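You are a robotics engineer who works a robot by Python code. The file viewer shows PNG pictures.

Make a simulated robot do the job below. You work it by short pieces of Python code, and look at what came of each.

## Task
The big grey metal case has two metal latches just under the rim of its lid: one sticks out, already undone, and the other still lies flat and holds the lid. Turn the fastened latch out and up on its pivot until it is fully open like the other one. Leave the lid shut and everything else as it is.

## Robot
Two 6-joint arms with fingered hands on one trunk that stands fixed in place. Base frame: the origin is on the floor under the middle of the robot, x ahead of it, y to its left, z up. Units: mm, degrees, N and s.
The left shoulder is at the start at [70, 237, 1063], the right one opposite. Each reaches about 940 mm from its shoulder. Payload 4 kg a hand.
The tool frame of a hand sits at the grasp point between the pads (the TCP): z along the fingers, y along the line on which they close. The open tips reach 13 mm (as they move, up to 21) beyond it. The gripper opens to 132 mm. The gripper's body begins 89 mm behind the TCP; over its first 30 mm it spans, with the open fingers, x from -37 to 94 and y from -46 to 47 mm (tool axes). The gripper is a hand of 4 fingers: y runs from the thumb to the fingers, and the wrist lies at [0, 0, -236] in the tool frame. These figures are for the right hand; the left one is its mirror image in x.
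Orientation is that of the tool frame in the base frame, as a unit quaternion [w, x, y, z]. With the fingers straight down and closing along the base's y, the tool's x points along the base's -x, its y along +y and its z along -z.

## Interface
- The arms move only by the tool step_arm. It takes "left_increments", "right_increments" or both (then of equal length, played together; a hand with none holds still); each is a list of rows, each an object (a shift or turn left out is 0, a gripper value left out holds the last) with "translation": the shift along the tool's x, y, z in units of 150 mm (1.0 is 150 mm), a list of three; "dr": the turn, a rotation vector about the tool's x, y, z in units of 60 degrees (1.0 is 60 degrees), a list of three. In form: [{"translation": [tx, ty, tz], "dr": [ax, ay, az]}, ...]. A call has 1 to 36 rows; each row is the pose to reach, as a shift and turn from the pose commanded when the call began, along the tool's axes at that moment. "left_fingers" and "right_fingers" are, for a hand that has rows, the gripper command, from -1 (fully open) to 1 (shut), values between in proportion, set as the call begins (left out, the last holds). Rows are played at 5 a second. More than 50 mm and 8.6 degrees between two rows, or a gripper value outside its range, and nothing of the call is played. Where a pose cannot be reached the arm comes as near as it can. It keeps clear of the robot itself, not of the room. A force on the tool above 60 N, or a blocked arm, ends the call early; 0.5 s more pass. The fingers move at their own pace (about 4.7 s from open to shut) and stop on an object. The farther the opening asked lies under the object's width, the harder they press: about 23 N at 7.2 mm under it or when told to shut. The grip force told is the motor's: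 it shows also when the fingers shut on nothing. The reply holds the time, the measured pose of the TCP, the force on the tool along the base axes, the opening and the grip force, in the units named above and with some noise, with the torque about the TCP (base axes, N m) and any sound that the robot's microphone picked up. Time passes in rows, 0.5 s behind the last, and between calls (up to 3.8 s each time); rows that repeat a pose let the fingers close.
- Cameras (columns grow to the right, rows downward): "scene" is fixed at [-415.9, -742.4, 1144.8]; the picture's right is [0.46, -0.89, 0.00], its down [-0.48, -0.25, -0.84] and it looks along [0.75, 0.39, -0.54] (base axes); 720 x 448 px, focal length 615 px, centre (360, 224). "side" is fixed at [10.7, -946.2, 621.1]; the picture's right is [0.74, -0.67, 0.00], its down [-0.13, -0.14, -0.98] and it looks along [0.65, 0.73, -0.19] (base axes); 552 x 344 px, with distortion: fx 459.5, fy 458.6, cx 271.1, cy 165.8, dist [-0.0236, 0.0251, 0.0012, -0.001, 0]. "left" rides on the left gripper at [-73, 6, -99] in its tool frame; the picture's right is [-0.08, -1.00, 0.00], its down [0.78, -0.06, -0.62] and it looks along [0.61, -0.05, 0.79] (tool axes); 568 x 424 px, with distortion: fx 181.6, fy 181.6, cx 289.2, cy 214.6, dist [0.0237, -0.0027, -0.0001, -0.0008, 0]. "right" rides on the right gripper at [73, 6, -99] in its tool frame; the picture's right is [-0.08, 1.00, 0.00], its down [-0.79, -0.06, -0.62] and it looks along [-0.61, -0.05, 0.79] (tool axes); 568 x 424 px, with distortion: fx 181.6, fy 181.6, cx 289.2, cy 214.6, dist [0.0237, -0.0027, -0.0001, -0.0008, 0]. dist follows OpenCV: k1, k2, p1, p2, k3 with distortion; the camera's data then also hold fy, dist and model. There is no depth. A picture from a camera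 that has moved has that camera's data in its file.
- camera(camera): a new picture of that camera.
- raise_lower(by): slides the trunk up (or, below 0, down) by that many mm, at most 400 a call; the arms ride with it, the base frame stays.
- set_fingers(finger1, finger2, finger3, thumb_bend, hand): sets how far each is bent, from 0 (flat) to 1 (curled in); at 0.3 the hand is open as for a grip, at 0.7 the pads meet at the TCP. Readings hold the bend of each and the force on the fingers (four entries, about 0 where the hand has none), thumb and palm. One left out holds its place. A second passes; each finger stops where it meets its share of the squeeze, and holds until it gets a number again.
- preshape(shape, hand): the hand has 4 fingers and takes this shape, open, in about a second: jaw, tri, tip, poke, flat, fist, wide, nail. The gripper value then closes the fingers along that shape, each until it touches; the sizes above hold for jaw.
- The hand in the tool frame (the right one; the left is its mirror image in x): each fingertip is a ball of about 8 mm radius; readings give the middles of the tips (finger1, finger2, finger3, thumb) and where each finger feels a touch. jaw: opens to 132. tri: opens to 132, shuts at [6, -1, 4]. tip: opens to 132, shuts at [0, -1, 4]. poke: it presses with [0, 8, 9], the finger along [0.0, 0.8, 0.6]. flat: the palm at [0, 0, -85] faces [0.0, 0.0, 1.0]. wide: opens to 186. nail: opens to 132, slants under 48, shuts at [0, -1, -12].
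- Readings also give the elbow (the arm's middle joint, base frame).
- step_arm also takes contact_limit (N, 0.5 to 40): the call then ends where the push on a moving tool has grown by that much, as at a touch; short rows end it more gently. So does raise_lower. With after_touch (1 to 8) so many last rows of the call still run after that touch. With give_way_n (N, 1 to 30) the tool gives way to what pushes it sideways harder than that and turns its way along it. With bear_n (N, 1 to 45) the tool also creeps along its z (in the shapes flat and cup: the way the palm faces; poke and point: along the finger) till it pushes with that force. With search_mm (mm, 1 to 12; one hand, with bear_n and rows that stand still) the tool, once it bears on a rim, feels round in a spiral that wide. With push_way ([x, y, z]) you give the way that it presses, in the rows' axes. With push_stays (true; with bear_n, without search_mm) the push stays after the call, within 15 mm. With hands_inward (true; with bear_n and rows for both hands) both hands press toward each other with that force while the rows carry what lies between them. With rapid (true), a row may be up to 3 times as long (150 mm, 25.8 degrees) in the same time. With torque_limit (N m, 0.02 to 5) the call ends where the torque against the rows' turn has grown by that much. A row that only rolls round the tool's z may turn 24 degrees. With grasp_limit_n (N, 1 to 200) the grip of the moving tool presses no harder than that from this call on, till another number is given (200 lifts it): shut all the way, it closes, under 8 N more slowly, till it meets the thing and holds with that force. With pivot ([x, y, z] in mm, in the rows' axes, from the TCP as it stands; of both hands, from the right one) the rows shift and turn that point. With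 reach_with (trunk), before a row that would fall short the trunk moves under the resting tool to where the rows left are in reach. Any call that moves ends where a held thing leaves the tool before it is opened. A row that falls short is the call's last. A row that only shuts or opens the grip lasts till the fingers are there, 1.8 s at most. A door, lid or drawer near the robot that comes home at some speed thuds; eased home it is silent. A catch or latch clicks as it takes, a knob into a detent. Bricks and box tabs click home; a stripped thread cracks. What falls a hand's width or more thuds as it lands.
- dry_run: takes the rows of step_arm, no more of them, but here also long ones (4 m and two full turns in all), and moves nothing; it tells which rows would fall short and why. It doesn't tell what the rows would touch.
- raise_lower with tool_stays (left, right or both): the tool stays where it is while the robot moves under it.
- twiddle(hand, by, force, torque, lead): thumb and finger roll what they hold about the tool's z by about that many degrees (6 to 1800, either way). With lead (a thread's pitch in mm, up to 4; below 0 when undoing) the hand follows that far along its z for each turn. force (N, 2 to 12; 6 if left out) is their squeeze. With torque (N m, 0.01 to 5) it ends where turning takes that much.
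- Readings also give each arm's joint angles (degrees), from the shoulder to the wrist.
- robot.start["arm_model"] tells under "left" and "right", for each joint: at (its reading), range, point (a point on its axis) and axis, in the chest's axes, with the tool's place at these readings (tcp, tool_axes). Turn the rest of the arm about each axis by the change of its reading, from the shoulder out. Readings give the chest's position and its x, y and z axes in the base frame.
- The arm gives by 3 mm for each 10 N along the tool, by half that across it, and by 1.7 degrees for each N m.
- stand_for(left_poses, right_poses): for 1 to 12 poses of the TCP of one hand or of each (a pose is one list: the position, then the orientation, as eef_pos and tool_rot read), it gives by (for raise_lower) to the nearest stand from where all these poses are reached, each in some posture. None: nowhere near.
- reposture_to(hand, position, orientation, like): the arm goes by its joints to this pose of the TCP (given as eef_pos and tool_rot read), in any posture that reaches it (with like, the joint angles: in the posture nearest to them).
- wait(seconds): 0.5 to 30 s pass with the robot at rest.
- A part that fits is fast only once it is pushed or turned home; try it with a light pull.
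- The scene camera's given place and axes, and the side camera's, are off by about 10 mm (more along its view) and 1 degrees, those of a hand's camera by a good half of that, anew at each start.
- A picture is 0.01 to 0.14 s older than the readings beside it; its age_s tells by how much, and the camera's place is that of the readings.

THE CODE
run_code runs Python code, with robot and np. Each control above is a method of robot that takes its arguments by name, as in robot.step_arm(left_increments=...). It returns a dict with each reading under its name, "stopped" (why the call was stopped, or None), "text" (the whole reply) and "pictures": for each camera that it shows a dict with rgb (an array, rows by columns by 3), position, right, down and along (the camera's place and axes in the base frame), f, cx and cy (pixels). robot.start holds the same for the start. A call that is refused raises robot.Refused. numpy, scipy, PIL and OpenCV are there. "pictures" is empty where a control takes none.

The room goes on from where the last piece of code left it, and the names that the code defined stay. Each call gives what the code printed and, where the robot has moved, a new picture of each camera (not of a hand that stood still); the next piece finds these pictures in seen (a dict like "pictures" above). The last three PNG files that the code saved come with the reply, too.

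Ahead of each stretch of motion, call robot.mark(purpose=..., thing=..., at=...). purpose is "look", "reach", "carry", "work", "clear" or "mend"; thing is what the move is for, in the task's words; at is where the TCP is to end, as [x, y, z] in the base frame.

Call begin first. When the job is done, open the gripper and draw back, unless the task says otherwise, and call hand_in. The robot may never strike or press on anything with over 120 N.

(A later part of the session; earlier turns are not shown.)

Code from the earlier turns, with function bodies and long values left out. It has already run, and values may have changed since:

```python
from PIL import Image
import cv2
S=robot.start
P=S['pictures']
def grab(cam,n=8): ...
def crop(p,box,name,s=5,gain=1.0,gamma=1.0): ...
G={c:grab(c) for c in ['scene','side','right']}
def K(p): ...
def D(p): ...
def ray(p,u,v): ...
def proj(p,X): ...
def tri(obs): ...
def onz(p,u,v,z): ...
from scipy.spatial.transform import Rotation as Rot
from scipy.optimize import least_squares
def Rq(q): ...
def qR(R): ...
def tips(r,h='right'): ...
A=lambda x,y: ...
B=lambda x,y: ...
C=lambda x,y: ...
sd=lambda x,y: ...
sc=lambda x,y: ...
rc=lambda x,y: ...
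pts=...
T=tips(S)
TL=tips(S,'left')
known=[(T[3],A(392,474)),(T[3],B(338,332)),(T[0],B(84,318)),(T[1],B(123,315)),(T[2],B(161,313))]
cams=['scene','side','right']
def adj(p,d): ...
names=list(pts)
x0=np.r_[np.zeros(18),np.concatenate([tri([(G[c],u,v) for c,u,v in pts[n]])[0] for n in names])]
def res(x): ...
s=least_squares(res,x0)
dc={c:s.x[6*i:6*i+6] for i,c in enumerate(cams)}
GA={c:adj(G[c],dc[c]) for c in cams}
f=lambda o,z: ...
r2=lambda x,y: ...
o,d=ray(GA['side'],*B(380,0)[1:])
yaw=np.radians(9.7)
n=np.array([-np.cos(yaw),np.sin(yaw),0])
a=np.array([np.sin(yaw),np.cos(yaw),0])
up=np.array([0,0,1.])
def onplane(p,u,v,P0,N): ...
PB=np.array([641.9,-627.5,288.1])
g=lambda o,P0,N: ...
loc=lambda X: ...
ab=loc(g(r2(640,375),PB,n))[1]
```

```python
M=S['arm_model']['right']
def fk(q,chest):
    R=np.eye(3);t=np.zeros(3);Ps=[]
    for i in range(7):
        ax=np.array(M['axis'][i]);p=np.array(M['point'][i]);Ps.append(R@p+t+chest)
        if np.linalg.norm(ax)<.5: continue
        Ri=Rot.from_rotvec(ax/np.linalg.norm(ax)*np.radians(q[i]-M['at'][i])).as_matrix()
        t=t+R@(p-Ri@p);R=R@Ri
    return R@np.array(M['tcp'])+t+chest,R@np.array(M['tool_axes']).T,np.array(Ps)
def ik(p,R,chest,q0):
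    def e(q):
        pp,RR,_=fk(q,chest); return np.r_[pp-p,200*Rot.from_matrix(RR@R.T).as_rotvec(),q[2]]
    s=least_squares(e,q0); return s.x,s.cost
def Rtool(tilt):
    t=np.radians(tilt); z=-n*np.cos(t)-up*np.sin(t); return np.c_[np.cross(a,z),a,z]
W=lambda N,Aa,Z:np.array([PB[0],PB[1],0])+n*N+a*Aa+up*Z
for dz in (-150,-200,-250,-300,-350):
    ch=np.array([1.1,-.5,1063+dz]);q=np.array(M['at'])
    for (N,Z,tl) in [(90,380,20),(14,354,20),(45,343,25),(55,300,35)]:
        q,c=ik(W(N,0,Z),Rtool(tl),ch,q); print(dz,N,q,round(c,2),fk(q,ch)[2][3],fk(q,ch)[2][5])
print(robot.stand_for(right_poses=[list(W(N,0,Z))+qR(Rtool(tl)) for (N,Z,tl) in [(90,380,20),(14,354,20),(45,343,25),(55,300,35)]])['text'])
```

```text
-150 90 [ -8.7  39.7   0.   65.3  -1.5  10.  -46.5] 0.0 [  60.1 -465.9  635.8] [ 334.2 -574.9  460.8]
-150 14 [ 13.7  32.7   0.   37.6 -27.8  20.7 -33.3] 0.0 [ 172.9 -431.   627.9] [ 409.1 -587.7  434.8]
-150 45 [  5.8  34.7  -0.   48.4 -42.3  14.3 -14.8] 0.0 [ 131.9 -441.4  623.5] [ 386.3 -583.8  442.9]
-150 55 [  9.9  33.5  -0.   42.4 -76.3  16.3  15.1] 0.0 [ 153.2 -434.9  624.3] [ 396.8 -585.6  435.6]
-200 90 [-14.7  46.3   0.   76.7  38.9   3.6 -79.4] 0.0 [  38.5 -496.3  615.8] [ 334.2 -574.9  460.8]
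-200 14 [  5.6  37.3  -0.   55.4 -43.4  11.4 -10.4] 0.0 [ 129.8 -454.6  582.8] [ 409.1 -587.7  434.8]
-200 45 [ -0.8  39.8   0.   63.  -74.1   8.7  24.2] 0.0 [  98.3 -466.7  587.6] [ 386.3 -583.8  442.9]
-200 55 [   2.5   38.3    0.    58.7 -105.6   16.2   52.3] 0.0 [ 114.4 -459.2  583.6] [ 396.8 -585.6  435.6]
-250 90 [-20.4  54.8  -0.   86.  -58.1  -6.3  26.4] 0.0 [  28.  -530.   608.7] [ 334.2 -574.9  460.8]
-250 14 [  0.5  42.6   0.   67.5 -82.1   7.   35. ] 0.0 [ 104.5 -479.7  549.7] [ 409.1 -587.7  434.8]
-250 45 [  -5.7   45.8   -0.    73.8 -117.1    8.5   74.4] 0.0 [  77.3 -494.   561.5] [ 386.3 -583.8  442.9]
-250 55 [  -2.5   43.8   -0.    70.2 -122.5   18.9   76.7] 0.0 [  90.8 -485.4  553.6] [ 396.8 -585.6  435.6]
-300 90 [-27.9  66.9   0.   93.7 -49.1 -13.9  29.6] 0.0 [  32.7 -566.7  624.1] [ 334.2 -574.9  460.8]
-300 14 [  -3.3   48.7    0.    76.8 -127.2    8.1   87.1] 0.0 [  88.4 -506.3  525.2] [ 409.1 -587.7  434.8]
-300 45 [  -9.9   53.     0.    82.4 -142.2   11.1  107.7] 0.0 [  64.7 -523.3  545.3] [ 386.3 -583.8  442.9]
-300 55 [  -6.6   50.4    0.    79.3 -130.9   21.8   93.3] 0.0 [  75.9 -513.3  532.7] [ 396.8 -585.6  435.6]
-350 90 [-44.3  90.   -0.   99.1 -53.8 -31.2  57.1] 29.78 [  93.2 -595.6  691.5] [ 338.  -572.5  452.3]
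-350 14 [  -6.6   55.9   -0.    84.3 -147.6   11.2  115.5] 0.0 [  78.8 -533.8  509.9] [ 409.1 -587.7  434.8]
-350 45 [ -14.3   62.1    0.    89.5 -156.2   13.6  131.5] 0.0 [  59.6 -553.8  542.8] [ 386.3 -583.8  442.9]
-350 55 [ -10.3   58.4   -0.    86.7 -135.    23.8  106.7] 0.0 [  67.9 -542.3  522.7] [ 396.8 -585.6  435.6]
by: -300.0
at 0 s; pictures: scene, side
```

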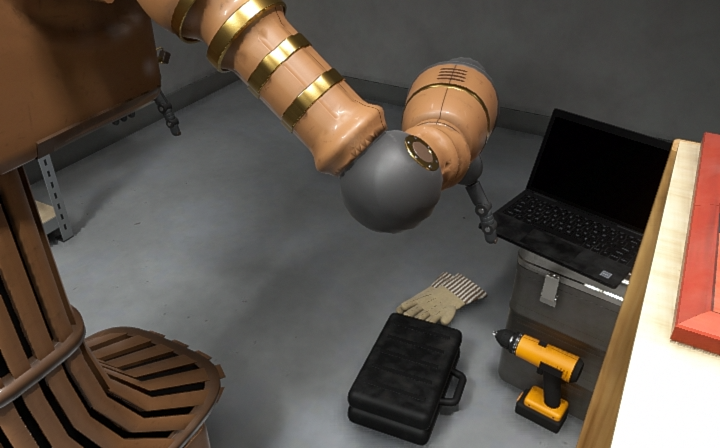

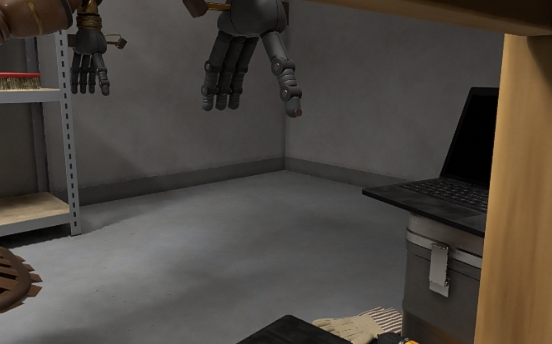

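```python
dz=-180
ch=np.array([1.1,-.5,1063+dz]);q0=np.array(M['at'])
q=np.array([-9,40,0,65,-1,20,-46.])
for (N,Z,tl) in [(100,368,8),(14,354,8),(45,343,8),(58,312,8),(55,295,8),(140,330,8)]:
    q,c=ik(W(N,0,Z),Rtool(tl),ch,q); print(N,q,round(c,2),fk(q,ch)[2][3],fk(q,ch)[2][5])
q1,c=ik(W(100,0,368),Rtool(8),ch,np.array([-9,40,0,65,-1,20,-46.]))
for t in np.linspace(0,1,11):
    p,R,Ps=fk(q0+(q1-q0)*t,ch); print(round(t,1),p,loc(p),'thumb',p+R@[0,-85,5],'f3',loc(p+R@[-30,111,0]),'cam',p+R@[94,6,-99])
```

```text
100 [ -9.1  37.3  -0.   61.1  19.7  25.1 -68.8] 0.0 [  56.5 -454.5  597. ] [ 312.6 -571.2  400.9]
14 [ 14.5  31.8   0.   33.   -6.2  32.8 -54.3] 0.0 [ 177.7 -426.   596.3] [ 397.3 -585.7  386.9]
45 [  7.9  32.3  -0.   39.2  -0.5  32.2 -57.4] 0.0 [ 143.7 -428.6  587.5] [ 366.8 -580.5  375.9]
58 [ 14.1  30.    0.   24.3  -3.6  41.8 -58.4] 0.0 [ 176.8 -416.3  589.8] [ 354.  -578.3  344.9]
55 [ 21.8  28.8  -0.   10.2  -6.9  47.7 -59.4] 22.85 [ 216.9 -409.6  603.3] [ 356.1 -573.9  336.4]
140 [ 41.5  32.   -0.  -35.6 -15.2  77.5 -64.5] 0.0 [ 295.6 -427.1  676.3] [ 273.1 -564.5  362.9]
0.0 [ 400.6 -471.2  403.4] [264.2 113.4 403.4] thumb [ 400.7 -556.2  398.4] f3 [253.4 227.9 403.4] cam [ 306.6 -465.3  502.4]
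0.1 [ 438.7 -488.5  384. ] [223.7 102.7 384. ] thumb [ 433.2 -573.3  378.7] f3 [204.8 216.  389.4] cam [ 330.8 -474.9  466.8]
0.2 [ 472.7 -509.3  369.8] [186.7  88.  369.8] thumb [ 462.6 -593.7  364. ] f3 [161.8 199.7 380.4] cam [ 354.3 -487.6  434.5]
0.3 [ 501.6 -531.9  360.1] [154.4  70.6 360.1] thumb [ 487.9 -615.8  354.1] f3 [125.6 180.8 375.8] cam [ 376.1 -502.8  405.6]
0.4 [ 524.8 -554.6  354.6] [127.8  52.1 354.6] thumb [ 508.6 -638.   348.5] f3 [ 97.2 161.1 374.8] cam [ 395.2 -519.3  380.3]
0.5 [ 541.9 -575.6  352.6] [107.3  34.4 352.6] thumb [ 524.3 -658.7  346.6] f3 [ 77.  142.6 376.6] cam [ 411.2 -536.2  358.2]
0.6 [ 553.1 -593.2  353.2] [ 93.3  18.8 353.2] thumb [ 535.1 -676.3  347.7] f3 [ 65.1 127.  380.2] cam [ 423.5 -552.2  339.4]
0.7 [ 558.5 -606.4  355.8] [ 85.7   6.8 355.8] thumb [ 541.2 -689.6  351.1] f3 [ 61.3 115.4 384.9] cam [ 432.1 -566.1  323.4]
0.8 [ 558.5 -613.9  359.6] [ 84.5  -0.7 359.6] thumb [ 542.9 -697.6  356. ] f3 [ 65.4 108.6 389.7] cam [ 436.8 -576.9  309.9]
0.9 [ 553.4 -615.4  363.9] [ 89.3  -3.  363.9] thumb [ 540.3 -699.5  361.6] f3 [ 77.1 107.2 394.2] cam [ 437.6 -583.8  298.4]
1.0 [ 543.3 -610.7  368. ] [100.  -0. 368.] thumb [ 533.9 -695.3  367.3] f3 [ 95.8 111.  397.7] cam [ 434.8 -586.   288.7]
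at 0 s; pictures: none, as the robot has not moved
```

```python
for dz,tl in [(-230,6),(-250,4),(-270,3)]:
    ch=np.array([1.1,-.5,1063+dz])
    for (N,Z) in [(100,358),(14,354),(45,343),(58,312),(52,290),(140,315)]:
        q,c=ik(W(N,0,Z),Rtool(tl),ch,np.array([-9,40,0,65,-1,20,-46.])); print(dz,N,q,round(c,2),fk(q,ch)[2][3],fk(q,ch)[2][5])
print('small case corner',tri([(GA[c],u,v) for c,u,v in [A(103,700),B(325,945),C(908,528)]]))
```

```text
-230 100 [-13.7  41.3   0.   69.7  32.9  23.  -77.8] 0.0 [  37.3 -473.5  564.1] [ 311.6 -571.1  382.7]
-230 14 [  5.9  35.7  -0.   51.    2.4  23.7 -56.4] 0.0 [ 132.  -446.1  546.8] [ 396.3 -585.6  378.7]
-230 45 [  0.1  36.4   0.   55.2  10.   24.4 -61.9] 0.0 [ 102.7 -449.6  544.7] [ 365.8 -580.3  367.7]
-230 58 [  2.1  33.9   0.   47.9   6.9  30.2 -61.4] 0.0 [ 113.1 -437.3  537.3] [ 353.  -578.1  336.7]
-230 52 [  8.5  31.6  -0.   36.2   1.2  36.3 -59.5] 0.0 [ 147.1 -425.   536.1] [ 358.9 -579.2  314.7]
-230 140 [-15.5  37.8  -0.   64.5  27.7  29.9 -75. ] 0.0 [  25.2 -456.9  552. ] [ 272.1 -564.3  339.7]
-250 100 [-15.4  42.9  -0.   72.6  38.9  23.9 -82.1] 0.0 [  31.4 -481.   551.7] [ 310.9 -570.9  374.4]
-250 14 [  4.1  36.8  -0.   54.8   7.4  23.1 -59.7] 0.0 [ 122.6 -452.1  529.4] [ 395.6 -585.4  370.4]
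-250 45 [ -1.7  37.6   0.   58.8  15.4  24.1 -65.5] 0.0 [  93.8 -456.   528.6] [ 365.1 -580.2  359.4]
-250 58 [ -0.1  35.1  -0.   52.2  11.5  29.5 -64.2] 0.0 [ 101.7 -443.4  520.1] [ 352.3 -578.   328.4]
-250 52 [  5.5  32.7  -0.   42.2   5.4  34.7 -61.5] 0.0 [ 130.7 -431.   516.1] [ 358.2 -579.   306.4]
-250 140 [-17.4  39.3   0.   67.8  32.7  30.5 -78.5] 0.0 [  17.6 -464.2  539.3] [ 271.4 -564.2  331.4]
-270 100 [-17.4  45.2   0.   76.1  46.2  23.9 -87.2] 0.0 [  25.  -491.4  542.8] [ 310.6 -570.9  370.3]
-270 14 [  2.1  38.5   0.   59.2  12.3  21.2 -62.6] 0.0 [ 112.3 -460.1  514. ] [ 395.4 -585.4  366.3]
-270 45 [ -3.7  39.4   0.   63.1  21.   22.6 -69.2] 0.0 [  84.1 -464.6  514.8] [ 364.8 -580.2  355.3]
-270 58 [ -2.6  36.8   0.   57.3  16.4  27.4 -67. ] 0.0 [  89.3 -451.8  505.1] [ 352.  -578.   324.3]
-270 52 [  2.3  34.3   0.   48.7   9.6  31.8 -63.4] 0.0 [ 114.  -438.9  498.5] [ 357.9 -579.   302.3]
-270 140 [-19.8  41.4   0.   71.9  38.8  30.  -82.5] 0.0 [   9.3 -474.3  529.8] [ 271.2 -564.2  327.3]
small case corner (array([ 664.8, -267.5,   93.7]), array([0.7, 1.4, 2. ]))
at 0 s; pictures: none, as the robot has not moved
```

```python
TILT=4
def show(r):
    print('stopped',r['stopped'],'clock',r['clock'])
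    for k in ['eef_pos','tool_rot','contact_force','wrist_torque','width','grasp_force','finger forces','fingertips','joint angles']: print(' ',k,r.get('right_'+k))
    print('  loc',loc(np.array(r['right_eef_pos'])),[loc(t) for t in tips(r)])
    print({k:v for k,v in r.items() if k not in S})
P1=W(100,0,356)
robot.mark(purpose='reach',thing='the fastened latch',at=[float(v) for v in P1])
r=robot.raise_lower(by=-250); print(r['stopped'],r['chest position'])
if r['stopped'] is None:
    r=robot.preshape(shape='tip',hand='right')
    q1,c=ik(P1,Rtool(TILT),np.array(r['chest position']),np.array([-15,43,0,72,39,24,-82.]))
    r=robot.reposture_to(hand='right',position=[float(v) for v in P1],orientation=qR(Rtool(TILT)),like=[float(v) for v in q1])
show(r)
```

```text
None [0.7, -0.4, 813.1]
stopped None clock 8.3
  eef_pos [541.9, -610.5, 355.1]
  tool_rot [0.679, 0.064, 0.729, -0.056]
  contact_force [-0.1, 0.1, -0.9]
  wrist_torque [-0.03, -0.02, -0.01]
  width 131.8
  grasp_force 0.1
  finger forces [0.0, 0.1, 0.0, 0.0, 0.0, 0.1]
  fingertips [[23.3, 103.8, -12.6], [-0.6, 74.1, 4.6], [-22.8, 103.4, -11.4], [0.2, -77.2, 3.5]]
  joint angles [-15.0, 42.7, 0.0, 71.9, 37.3, 24.1, -80.4]
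  loc [101.4  -0.1 355.1] [array([115.6, 103.8, 333.3]), array([ 96.7,  74. , 355.8]), array([111.1, 103.2, 379.2]), array([ 98. , -77.3, 354.2])]
{}
at 8 s; pictures: scene, right, left, side
```

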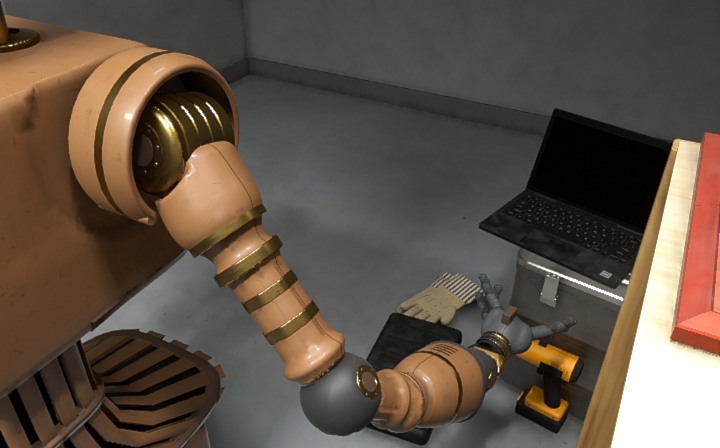

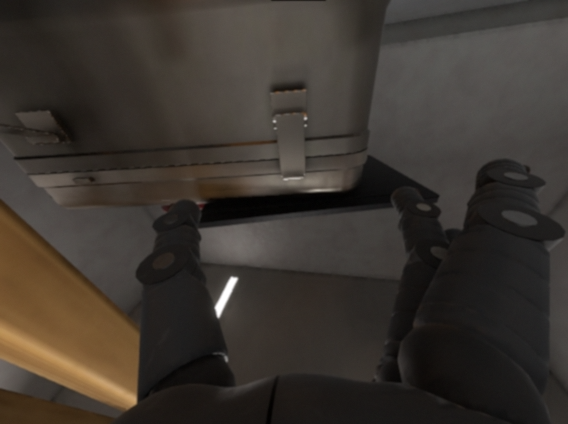

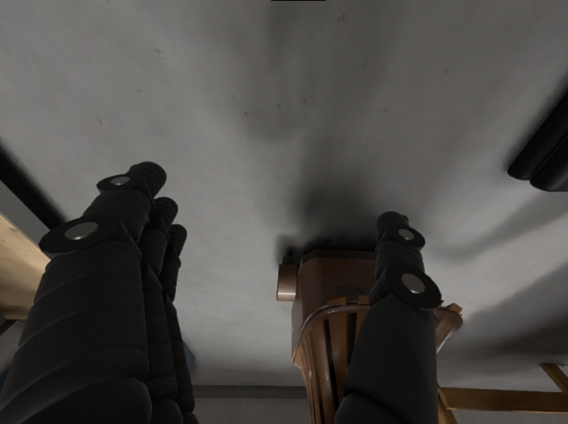

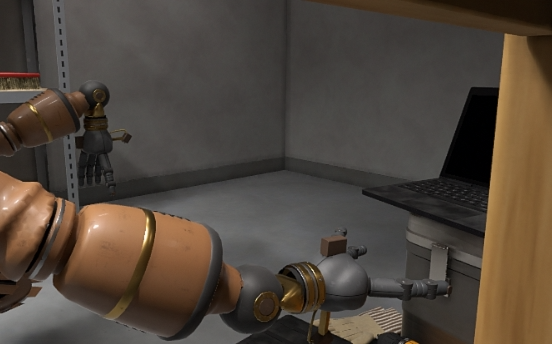

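```python
r1=r
H={c:grab(c) for c in ['scene','side','right']}
crop(H['right'],(255,80,325,190),'a.png',10,1.6)
crop(H['right'],(0,95,110,195),'b.png',10,2.2)
crop(H['side'],(330,210,490,344),'c.png',7,1.6)
print({k:v for k,v in H['right'].items() if k!='rgb'})
for i,nm in enumerate(names[:6]): print(nm,proj(H['right'],s.x[18+3*i:21+3*i]))
```

```text
{'position': array([ 443.1, -586.5,  290. ]), 'right': array([0.2, 1. , 0.1]), 'down': array([-0.6,  0. ,  0.8]), 'along': array([ 0.8, -0.2,  0.6]), 'f': 181.6, 'cx': 289.2, 'cy': 214.6, 'fy': 181.6, 'dist': array([ 0., -0., -0., -0.,  0.]), 'model': 'radial', 'age_s': 0.047}
topL [[301. 170.]]
topR [[277.6 173. ]]
plateBL [[300.7  88.2]]
plateBR [[263.4  90.6]]
pinR [[268.8 121.1]]
lapFL [[433.4 199.1]]
at 8 s; pictures: a.png, b.png, c.png
```

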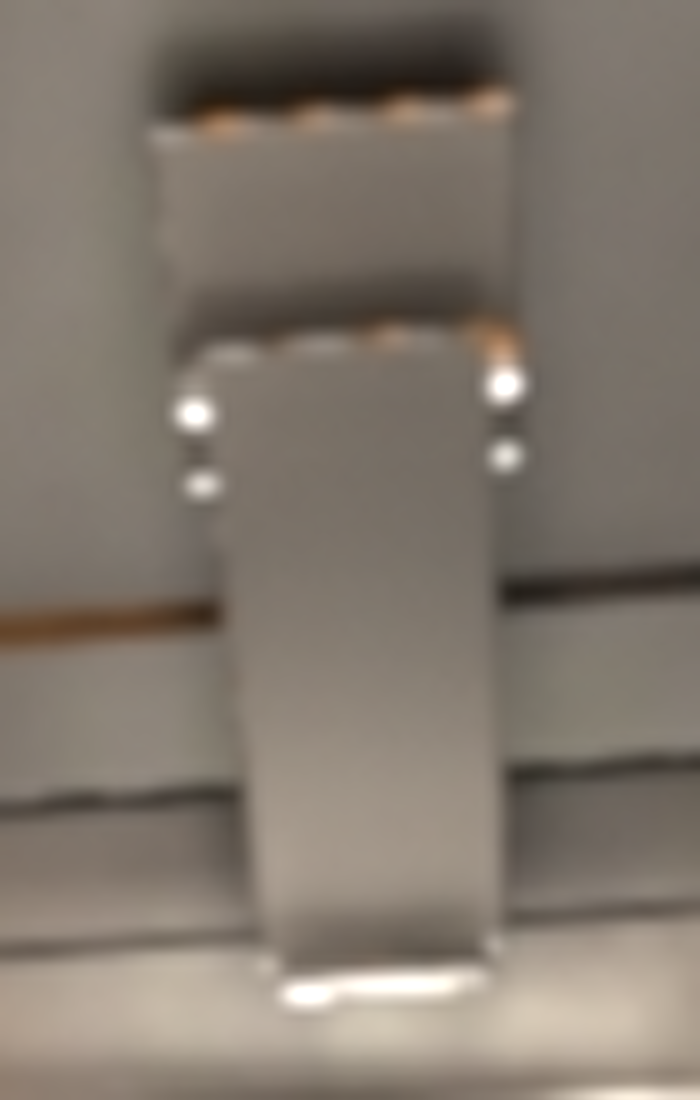

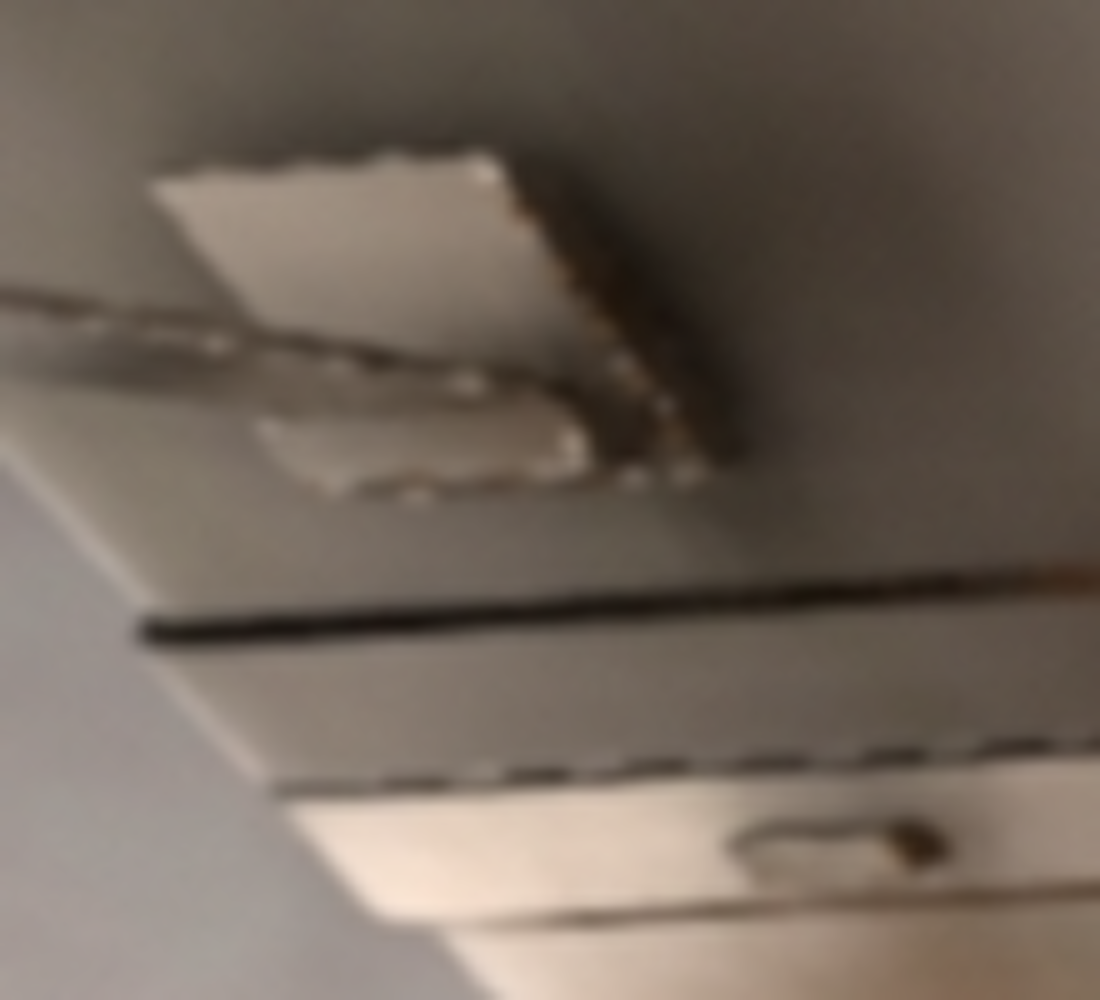

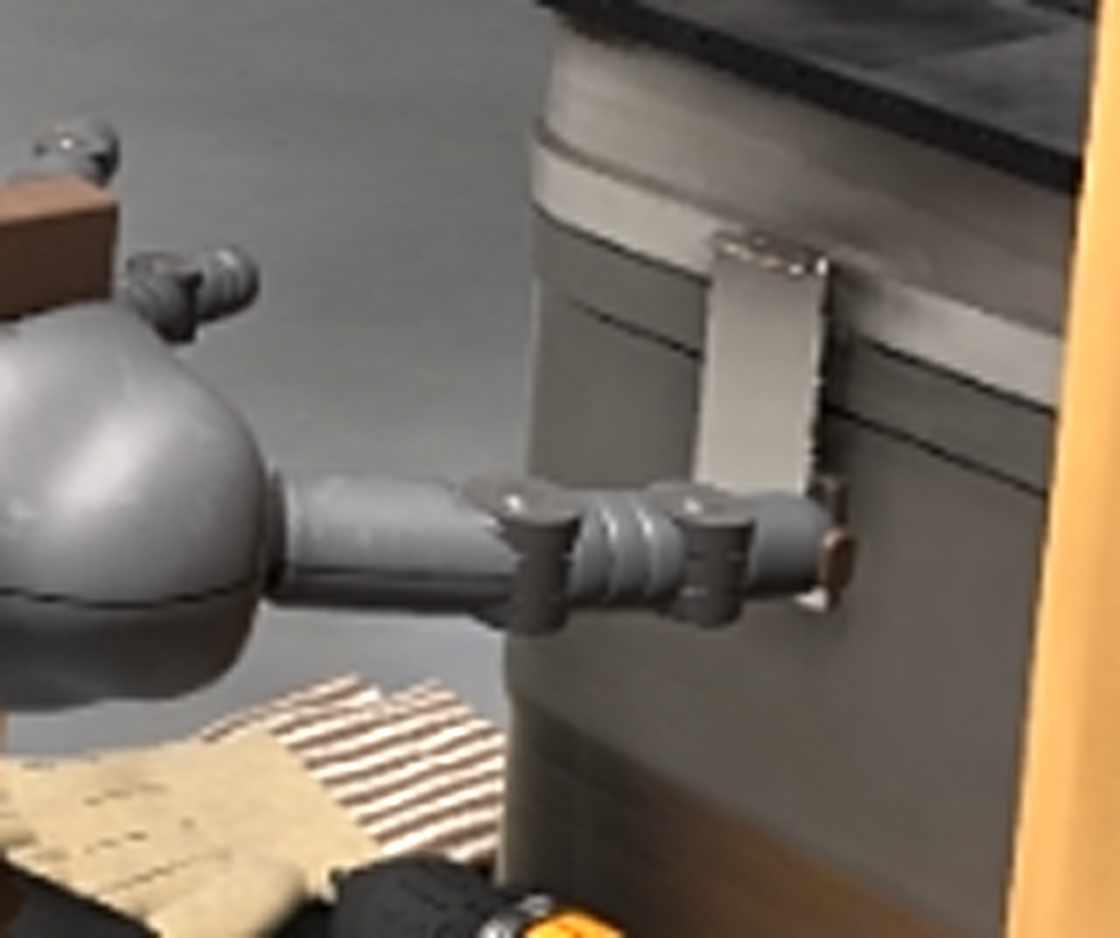

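```python
def overlay(p,box,name,X,s=6,gain=2,gamma=.8,rad=None):
    im=p['rgb'].astype(np.float32)[box[1]:box[3],box[0]:box[2]]
    im=cv2.resize(im,None,fx=s,fy=s,interpolation=cv2.INTER_CUBIC)
    im=np.ascontiguousarray((255*np.clip(im*gain/255,0,1)**gamma).astype(np.uint8))
    for x in X:
        Q=[x]
        if rad:
            d=x-p['position'];d/=np.linalg.norm(d);e=np.cross(d,[0.1,0.2,1]);e/=np.linalg.norm(e);e2=np.cross(d,e)
            Q+=[x+rad*(e*np.cos(t)+e2*np.sin(t)) for t in np.linspace(0,6.28,24)]
        for u,v in proj(p,np.array(Q)): cv2.circle(im,(int((u+.5-box[0])*s),int((v+.5-box[1])*s)),2,(255,0,0),-1)
    Image.fromarray(im).save(name)
T1=tips(r1)
overlay(G['right'],(140,130,460,290),'a.png',T,s=4,rad=8)
overlay(H['scene'],(465,260,590,350),'b.png',T1,s=8,rad=8,gain=1.5)
overlay(H['right'],(140,130,460,290),'c.png',T1,s=4,rad=8)
```

```text
at 8 s; pictures: a.png, b.png, c.png
```

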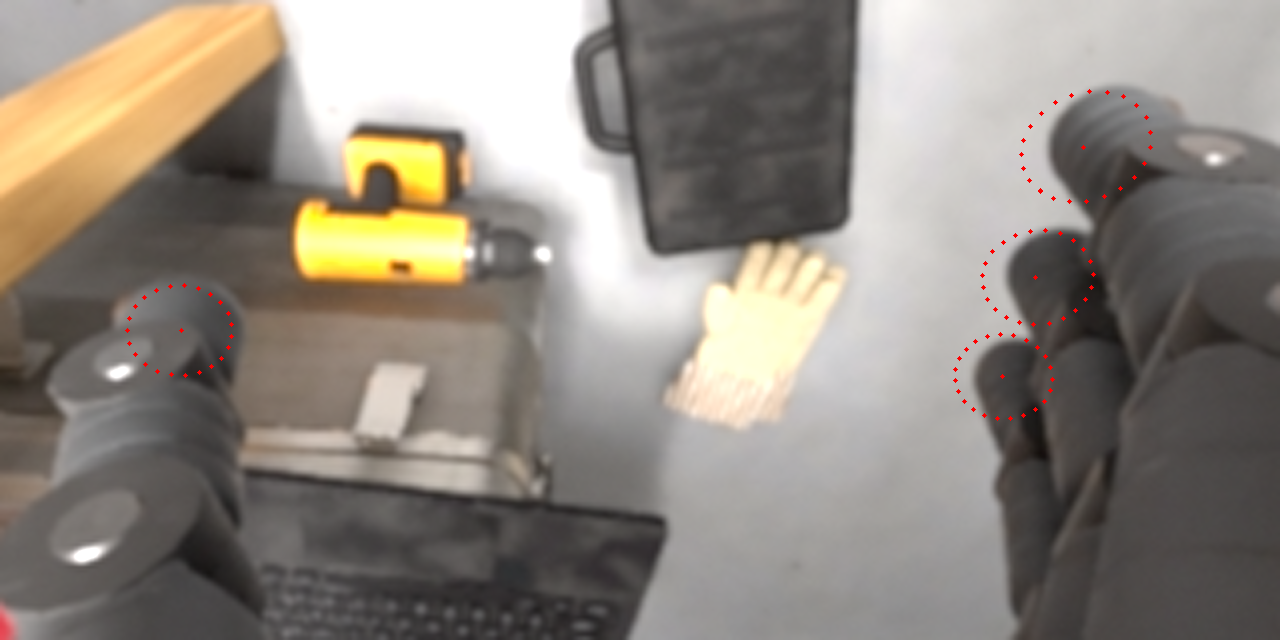

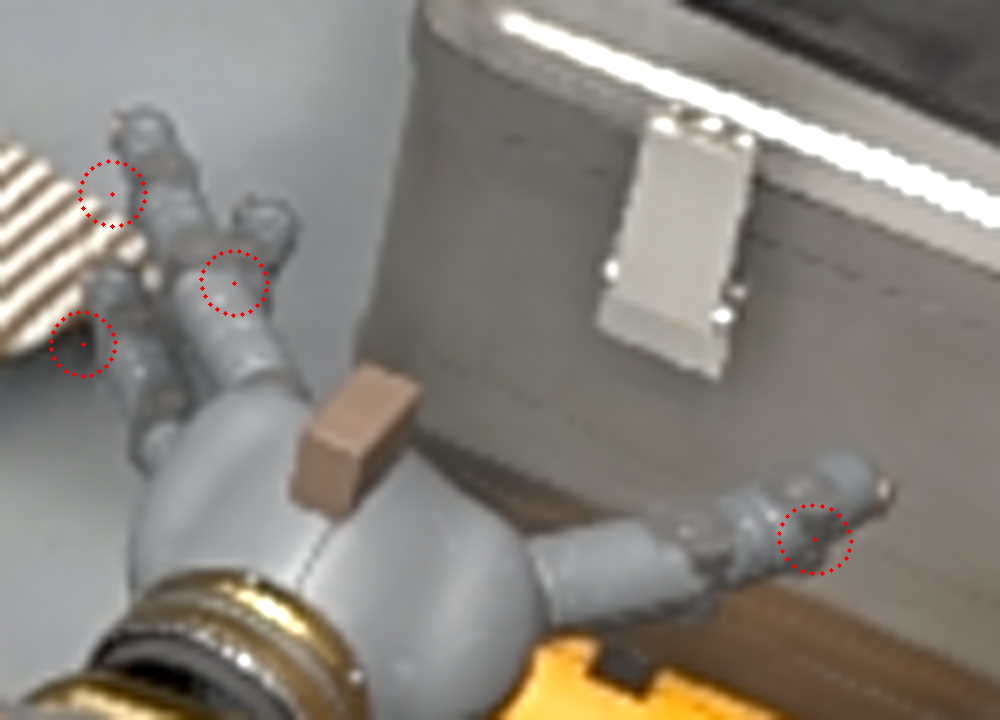

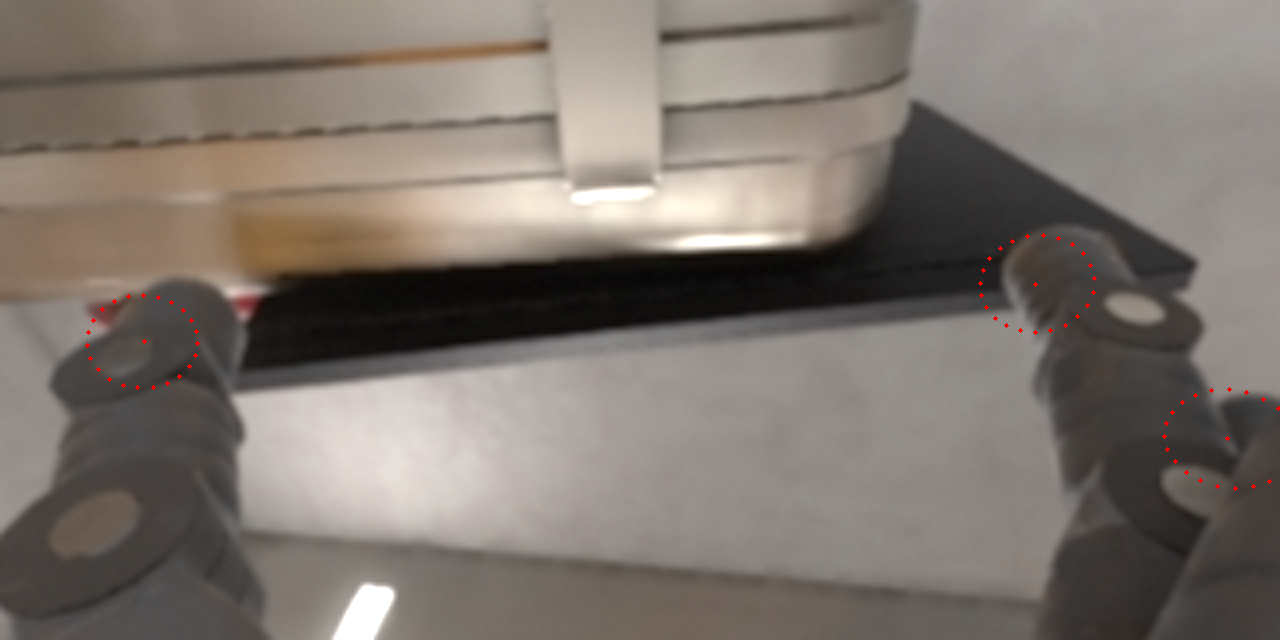

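```python
np.set_printoptions(precision=3,suppress=True)
for i in range(3):
    rr=robot.camera(camera='right');p=rr['pictures']['right'];print(p['position'],p['right'],p['along'],list(rr))
def intool(p,r):
    R=Rq(r['right_tool_rot']);return R.T@(p['position']-np.array(r['right_eef_pos'])),R.T@p['right'],R.T@p['down'],R.T@p['along']
print(intool(G['right'],S));print(intool(P['right'],S));print(intool(H['right'],r1))
np.set_printoptions(precision=1,suppress=True)
```

```text
[ 443.1 -586.5  290. ] [0.17  0.982 0.082] [ 0.81  -0.187  0.556] ['stopped', 'text', 'taken', 'pictures']
[ 443.1 -586.5  290. ] [0.17  0.982 0.082] [ 0.81  -0.187  0.556] ['stopped', 'text', 'taken', 'pictures']
[ 443.1 -586.5  290. ] [0.17  0.982 0.082] [ 0.81  -0.187  0.556] ['stopped', 'text', 'taken', 'pictures']
(array([  73.39 ,    5.147, -100.1  ]), array([-0.08 ,  0.997, -0.002]), array([-0.786, -0.064, -0.615]), array([-0.613, -0.048,  0.788]))
(array([  73.39 ,    5.147, -100.1  ]), array([-0.08 ,  0.997, -0.002]), array([-0.786, -0.064, -0.615]), array([-0.613, -0.048,  0.788]))
(array([ 72.21 ,   6.572, -96.53 ]), array([-0.076,  0.997, -0.004]), array([-0.785, -0.063, -0.616]), array([-0.614, -0.044,  0.788]))
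at 8 s; pictures: none, as the robot has not moved
```

```python
views={'scene':G['scene'],'side':G['side'],'right':G['right'],'r1':H['right']}
ha=lambda x,y:('r1',255+x/10-.5,80+y/10-.5)
hb=lambda x,y:('r1',x/10-.5,95+y/10-.5)
hc=lambda x,y:('r1',140+x/4-.5,130+y/4-.5)
ga=lambda x,y:('right',140+x/4-.5,130+y/4-.5)
sb=lambda x,y:('scene',465+x/8-.5,260+y/8-.5)
sc2=lambda x,y:('side',330+x/7-.5,210+y/7-.5)
pts2={k:list(v) for k,v in pts.items()}
pts2['topL'].append(ha(497,950));pts2['topR'].append(ha(265,970))
pts2['plateBL'].append(ha(515,105));pts2['plateBR'].append(ha(152,135))
pts2['pinR'].append(ha(195,413));pts2['lapFL'].append(hc(1190,280))
pts2['leverBR']=[sd(410,795),sc(470,735),ha(208,360)]
pts2['oplateBL']=[r2(640,375),hb(492,160)]
pts2['oplateTL']=[r2(562,475),hb(690,472)]
pts2['catch']=[r2(320,595),hb(825,855)]
known2=known+[(T1[0],sb(112,285)),(T1[1],sb(265,228)),(T1[2],sb(143,135)),(T1[3],sb(850,483)),(T1[3],sc2(797,543)),(T1[1],sc2(225,281))]
tool_known=[([23,74,5],ga(1110,143)),([0,74,5],ga(1060,278)),([-23,74,5],ga(1022,380)),([0,-76,4],ga(186,331))]
def camtool(d):
    p=dict(G['right']);p['position']=np.array([73,6,-99.])
    p['right']=np.array([-0.078,0.997,-0.003]);p['down']=np.array([-0.7855,-0.0635,-0.6155]);p['along']=np.array([-0.6135,-0.046,0.788])
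    return adj(p,d)
def handcam(pos,R,d):
    p=camtool(d);q=dict(p);q['position']=pos+R@p['position']
    for k in ['right','down','along']:q[k]=R@p[k]
    return q
hp={'right':(np.array([400,-471,583.]),Rq(S['right_tool_rot'])),'r1':(np.array([541.5,-610.5,355.5]),Rq(r1['right_tool_rot']))}
def BA():
    nm=list(pts2);hv=list(hp);o=18+6*len(hv)
    def cs_(x):
        cs={'scene':adj(G['scene'],x[:6]),'side':adj(G['side'],x[6:12])}
        for j,h in enumerate(hv): cs[h]=adj(handcam(*hp[h],x[12:18]),x[18+6*j:24+6*j])
        return cs
    c0=cs_(np.zeros(o))
    x0=np.r_[np.zeros(o),np.concatenate([tri([(c0[c],u,v) for c,u,v in pts2[k]])[0] for k in nm])]
    def res(x):
        cs=cs_(x)
        r=[x[:3]/8,x[3:6]/.7,x[6:9]/8,x[9:12]/.7,x[12:15]/4,x[15:18]/.4]
        for j in range(len(hv)): r+=[x[18+6*j:21+6*j]/.8,x[21+6*j:24+6*j]/.15]
        for i,k in enumerate(nm):
            for c,u,v in pts2[k]: r.append((proj(cs[c],x[o+3*i:o+3+3*i])[0]-[u,v])/(1.5 if 'glove' in k else .7))
        for X,(c,u,v) in known2: r.append((proj(cs[c],X)[0]-[u,v])/1.)
        for X,(c,u,v) in tool_known: r.append((proj(camtool(x[12:18]),np.array(X))[0]-[u,v])/2.)
        return np.concatenate(r)
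    s=least_squares(res,x0);print(s.cost,s.x[:o].reshape(-1,6).round(2).tolist())
    X={k:s.x[o+3*i:o+3+3*i] for i,k in enumerate(nm)}
    for k in X: print(k,X[k],loc(X[k]))
    return cs_(s.x),X,s.x
CS,X,xs=BA()
g=lambda o,P0,N:loc(onplane(CS[o[0]],o[1],o[2],P0,N))
```

```text
12.161688227986822 [[1.58, 2.8, -4.71, -0.44, 0.5, 0.44], [-4.99, 2.6, -2.65, 0.2, -0.07, -0.19], [-0.87, -4.34, 0.8, -0.11, 0.36, -0.02], [-0.23, 0.03, -0.06, 0.02, 0.07, -0.01], [0.19, -0.26, -0.09, 0.01, 0.02, 0.0]]
topL [ 632.8 -613.9  365.8] [ 11.3  11.9 365.8]
topR [ 629.3 -639.7  366.5] [ 10.3 -14.2 366.5]
plateBL [ 641.3 -610.4  289.5] [  3.5  16.7 289.5]
plateBR [ 636.6 -643.7  288.9] [  2.5 -16.8 288.9]
pinR [ 634.3 -641.5  311.7] [  5.1 -15.1 311.7]
lapFL [ 667.8 -454.4  416.1] [  3.7 175.  416.1]
lapBL [ 856.9 -504.1  421.5] [-191.1  157.8  421.5]
lapTL [ 924.9 -521.8  598.8] [-261.1  151.9  598.8]
drilltip [ 622.9 -533.1  177.1] [ 34.6  89.9 177.1]
glove [ 937.5 -432.4   15.7] [-258.5  242.1   15.7]
glove2 [1003.1 -278.6   -3.4] [-297.2  404.8   -3.4]
drillsw [ 608.3 -639.6  208.4] [ 31.1 -17.6 208.4]
leverBR [ 631.5 -639.3  306.7] [  8.2 -13.3 306.7]
oplateBL [ 605.5 -856.9  287.9] [  -2.8 -232.3  287.9]
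oplateTL [ 605.9 -860.2  316. ] [  -3.7 -235.4  316. ]
catch [ 603.2 -877.9  358.5] [  -4.  -253.3  358.5]
at 8 s; pictures: none, as the robot has not moved
```

```python
print('band bottom',[g(o,W(-3,0,0),n) for o in [ha(690,580),ha(510,592),ha(210,615),ha(5,632),hb(1090,578),hb(600,607),hb(160,632)]])
print('seam',[g(o,W(-3,0,0),n) for o in [ha(690,760),ha(520,775),ha(230,794),ha(5,808),hb(1090,745),hb(660,768),hb(290,792)]])
print('rim top',[g(o,W(-3,0,0),n) for o in [ha(690,905),ha(520,918),ha(230,936),ha(5,952),hb(1090,887),hb(660,913),hb(440,927)]])
# open latch, near edge of the lever
for A0 in (-236,):
    print('open lever near edge',[g(hb(*xy),W(0,A0,0),a) for xy in [(545,385),(400,360),(250,333),(100,310),(5,296)]])
    print('pin',g(hb(575,440),W(0,A0+2,0),a))
    print('from above',[g(r2(*xy),W(0,A0,0),a) for xy in [(550,425),(548,350),(545,270),(520,205)]])
print('lever right edge side',[g(sd(*xy),W(0,-13.8,0),a) for xy in [(410,795),(430,500),(445,270),(455,245),(470,235),(465,330)]])
print('top',g(ha(385,987),W(10,0,0),n),g(ha(305,1005),W(10,0,0),n), 'pins',g(ha(505,385),W(5,0,0),n),g(ha(195,413),W(5,0,0),n))
print('edges',[g(ha(*xy),W(9,0,0),n) for xy in [(222,615),(500,592),(243,794),(503,775)]])
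```

```text
band bottom [array([ -3. ,  34.5, 332.2]), array([ -3. ,  15.4, 331.8]), array([ -3. , -17. , 331.5]), array([ -3. , -39.3, 331.4]), array([  -3. , -201.1,  329.5]), array([  -3. , -255.4,  328.8]), array([  -3. , -304.2,  328. ])]
seam [array([ -3. ,  35. , 351.2]), array([ -3. ,  15.8, 351.2]), array([ -3. , -17.1, 350.7]), array([ -3. , -42.9, 350.2]), array([  -3. , -213. ,  347.4]), array([  -3. , -262.9,  346.5]), array([  -3. , -306.2,  346.2])]
rim top [array([ -3. ,  35.3, 368.1]), array([ -3. ,  15.3, 368. ]), array([ -3. , -19.1, 367.3]), array([ -3. , -46.2, 367.1]), array([  -3. , -224.1,  364.3]), array([  -3. , -276.5,  363.7]), array([  -3. , -303.5,  363.5])]
open lever near edge [array([   3.3, -236. ,  306.6]), array([  13. , -236. ,  302.9]), array([  21.9, -236. ,  299.3]), array([  30.1, -236. ,  296.4]), array([  34.9, -236. ,  294.8])]
pin [   5.9 -234.   311.4]
from above [array([   3.6, -236. ,  311.9]), array([  17.8, -236. ,  303.8]), array([  32.8, -236. ,  295.5]), array([  48.4, -236. ,  294. ])]
lever right edge side [array([  8.5, -13.8, 306.5]), array([  9. , -13.8, 340.6]), array([  9.5, -13.8, 366.7]), array([  8.1, -13.8, 369.2]), array([  5.7, -13.8, 369.8]), array([  5.3, -13.8, 359. ])]
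top [ 10.   -1.  369.9] [ 10.  -10.3 371.4] pins [  5.   15.  311.4] [  5.  -15.3 311.4]
edges [array([  9. , -14.7, 329.2]), array([  9. ,  13.6, 329.3]), array([  9. , -14.6, 347.3]), array([  9. ,  13.2, 347.6])]
at 8 s; pictures: none, as the robot has not moved
```

```python
from scipy.spatial.transform import Slerp
cmd_p,cmd_R=P1.copy(),Rtool(TILT)
PB=W(5.5,-0.5,311.5); ZP=311.5
yaw=np.radians(8.3)
n=np.array([-np.cos(yaw),np.sin(yaw),0]); a=np.array([np.sin(yaw),np.cos(yaw),0])
def rows_for(poses):
    return [{'translation':[float(v) for v in cmd_R.T@(p-cmd_p)/150],'dr':[float(v) for v in np.degrees(Rot.from_matrix(cmd_R.T@R).as_rotvec())/60]} for p,R in poses]
def line(p,R,k,ease=True):
    sl=Slerp([0,1],Rot.from_matrix([cmd_R,R])); ts=np.arange(1,k+1)/k
    if ease: ts=np.clip((1-np.cos(np.pi*ts))/2,0,1)
    return [(cmd_p+(p-cmd_p)*t,sl(t).as_matrix()) for t in ts]
def go(poses,**kw):
    global cmd_p,cmd_R
    r=robot.step_arm(right_increments=rows_for(poses),**kw)
    if r['stopped'] is None: cmd_p,cmd_R=poses[-1][0].copy(),poses[-1][1].copy()
    else: cmd_p=np.array(r['right_eef_pos'])
    show(r); return r
robot.mark(purpose='reach',thing='the fastened latch',at=[float(v) for v in W(12,0,357)])
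r=go(line(W(28,0,357),Rtool(TILT),14),right_fingers=1-2*42/132)
r2_=r
J={c:grab(c,4) for c in ['scene','side','right']}
crop(J['right'],(210,80,370,250),'a.png',6,2)
crop(J['side'],(380,220,480,310),'b.png',10,1.7)
crop(J['scene'],(505,255,595,330),'c.png',10,1.4)
```

```text
stopped None clock 13.2
  eef_pos [608.7, -621.5, 356.8]
  tool_rot [0.68, 0.056, 0.729, -0.05]
  contact_force [0.5, -0.5, 1.0]
  wrist_torque [0.02, 0.01, 0.03]
  width 42.3
  grasp_force 0.2
  finger forces [0.1, 0.0, 0.1, 0.0, 0.0, 0.0]
  fingertips [[22.6, 100.5, -10.5], [-0.7, 29.1, 5.4], [-22.2, 100.5, -10.8], [-0.6, -31.7, 3.1]]
  joint angles [-0.3, 38.7, 0.0, 59.0, 11.0, 23.1, -60.5]
  loc [ 28.2   1.5 356.8] [array([ 39.7, 102.1, 335.3]), array([ 22.6,  30.6, 357.2]), array([ 36.9, 102. , 380. ]), array([ 25.2, -30.2, 357.1])]
{"right joints allow a turn about the tool's z of": [230.0, -110.0]}
at 13 s; pictures: scene, right, side, a.png, b.png, c.png
```

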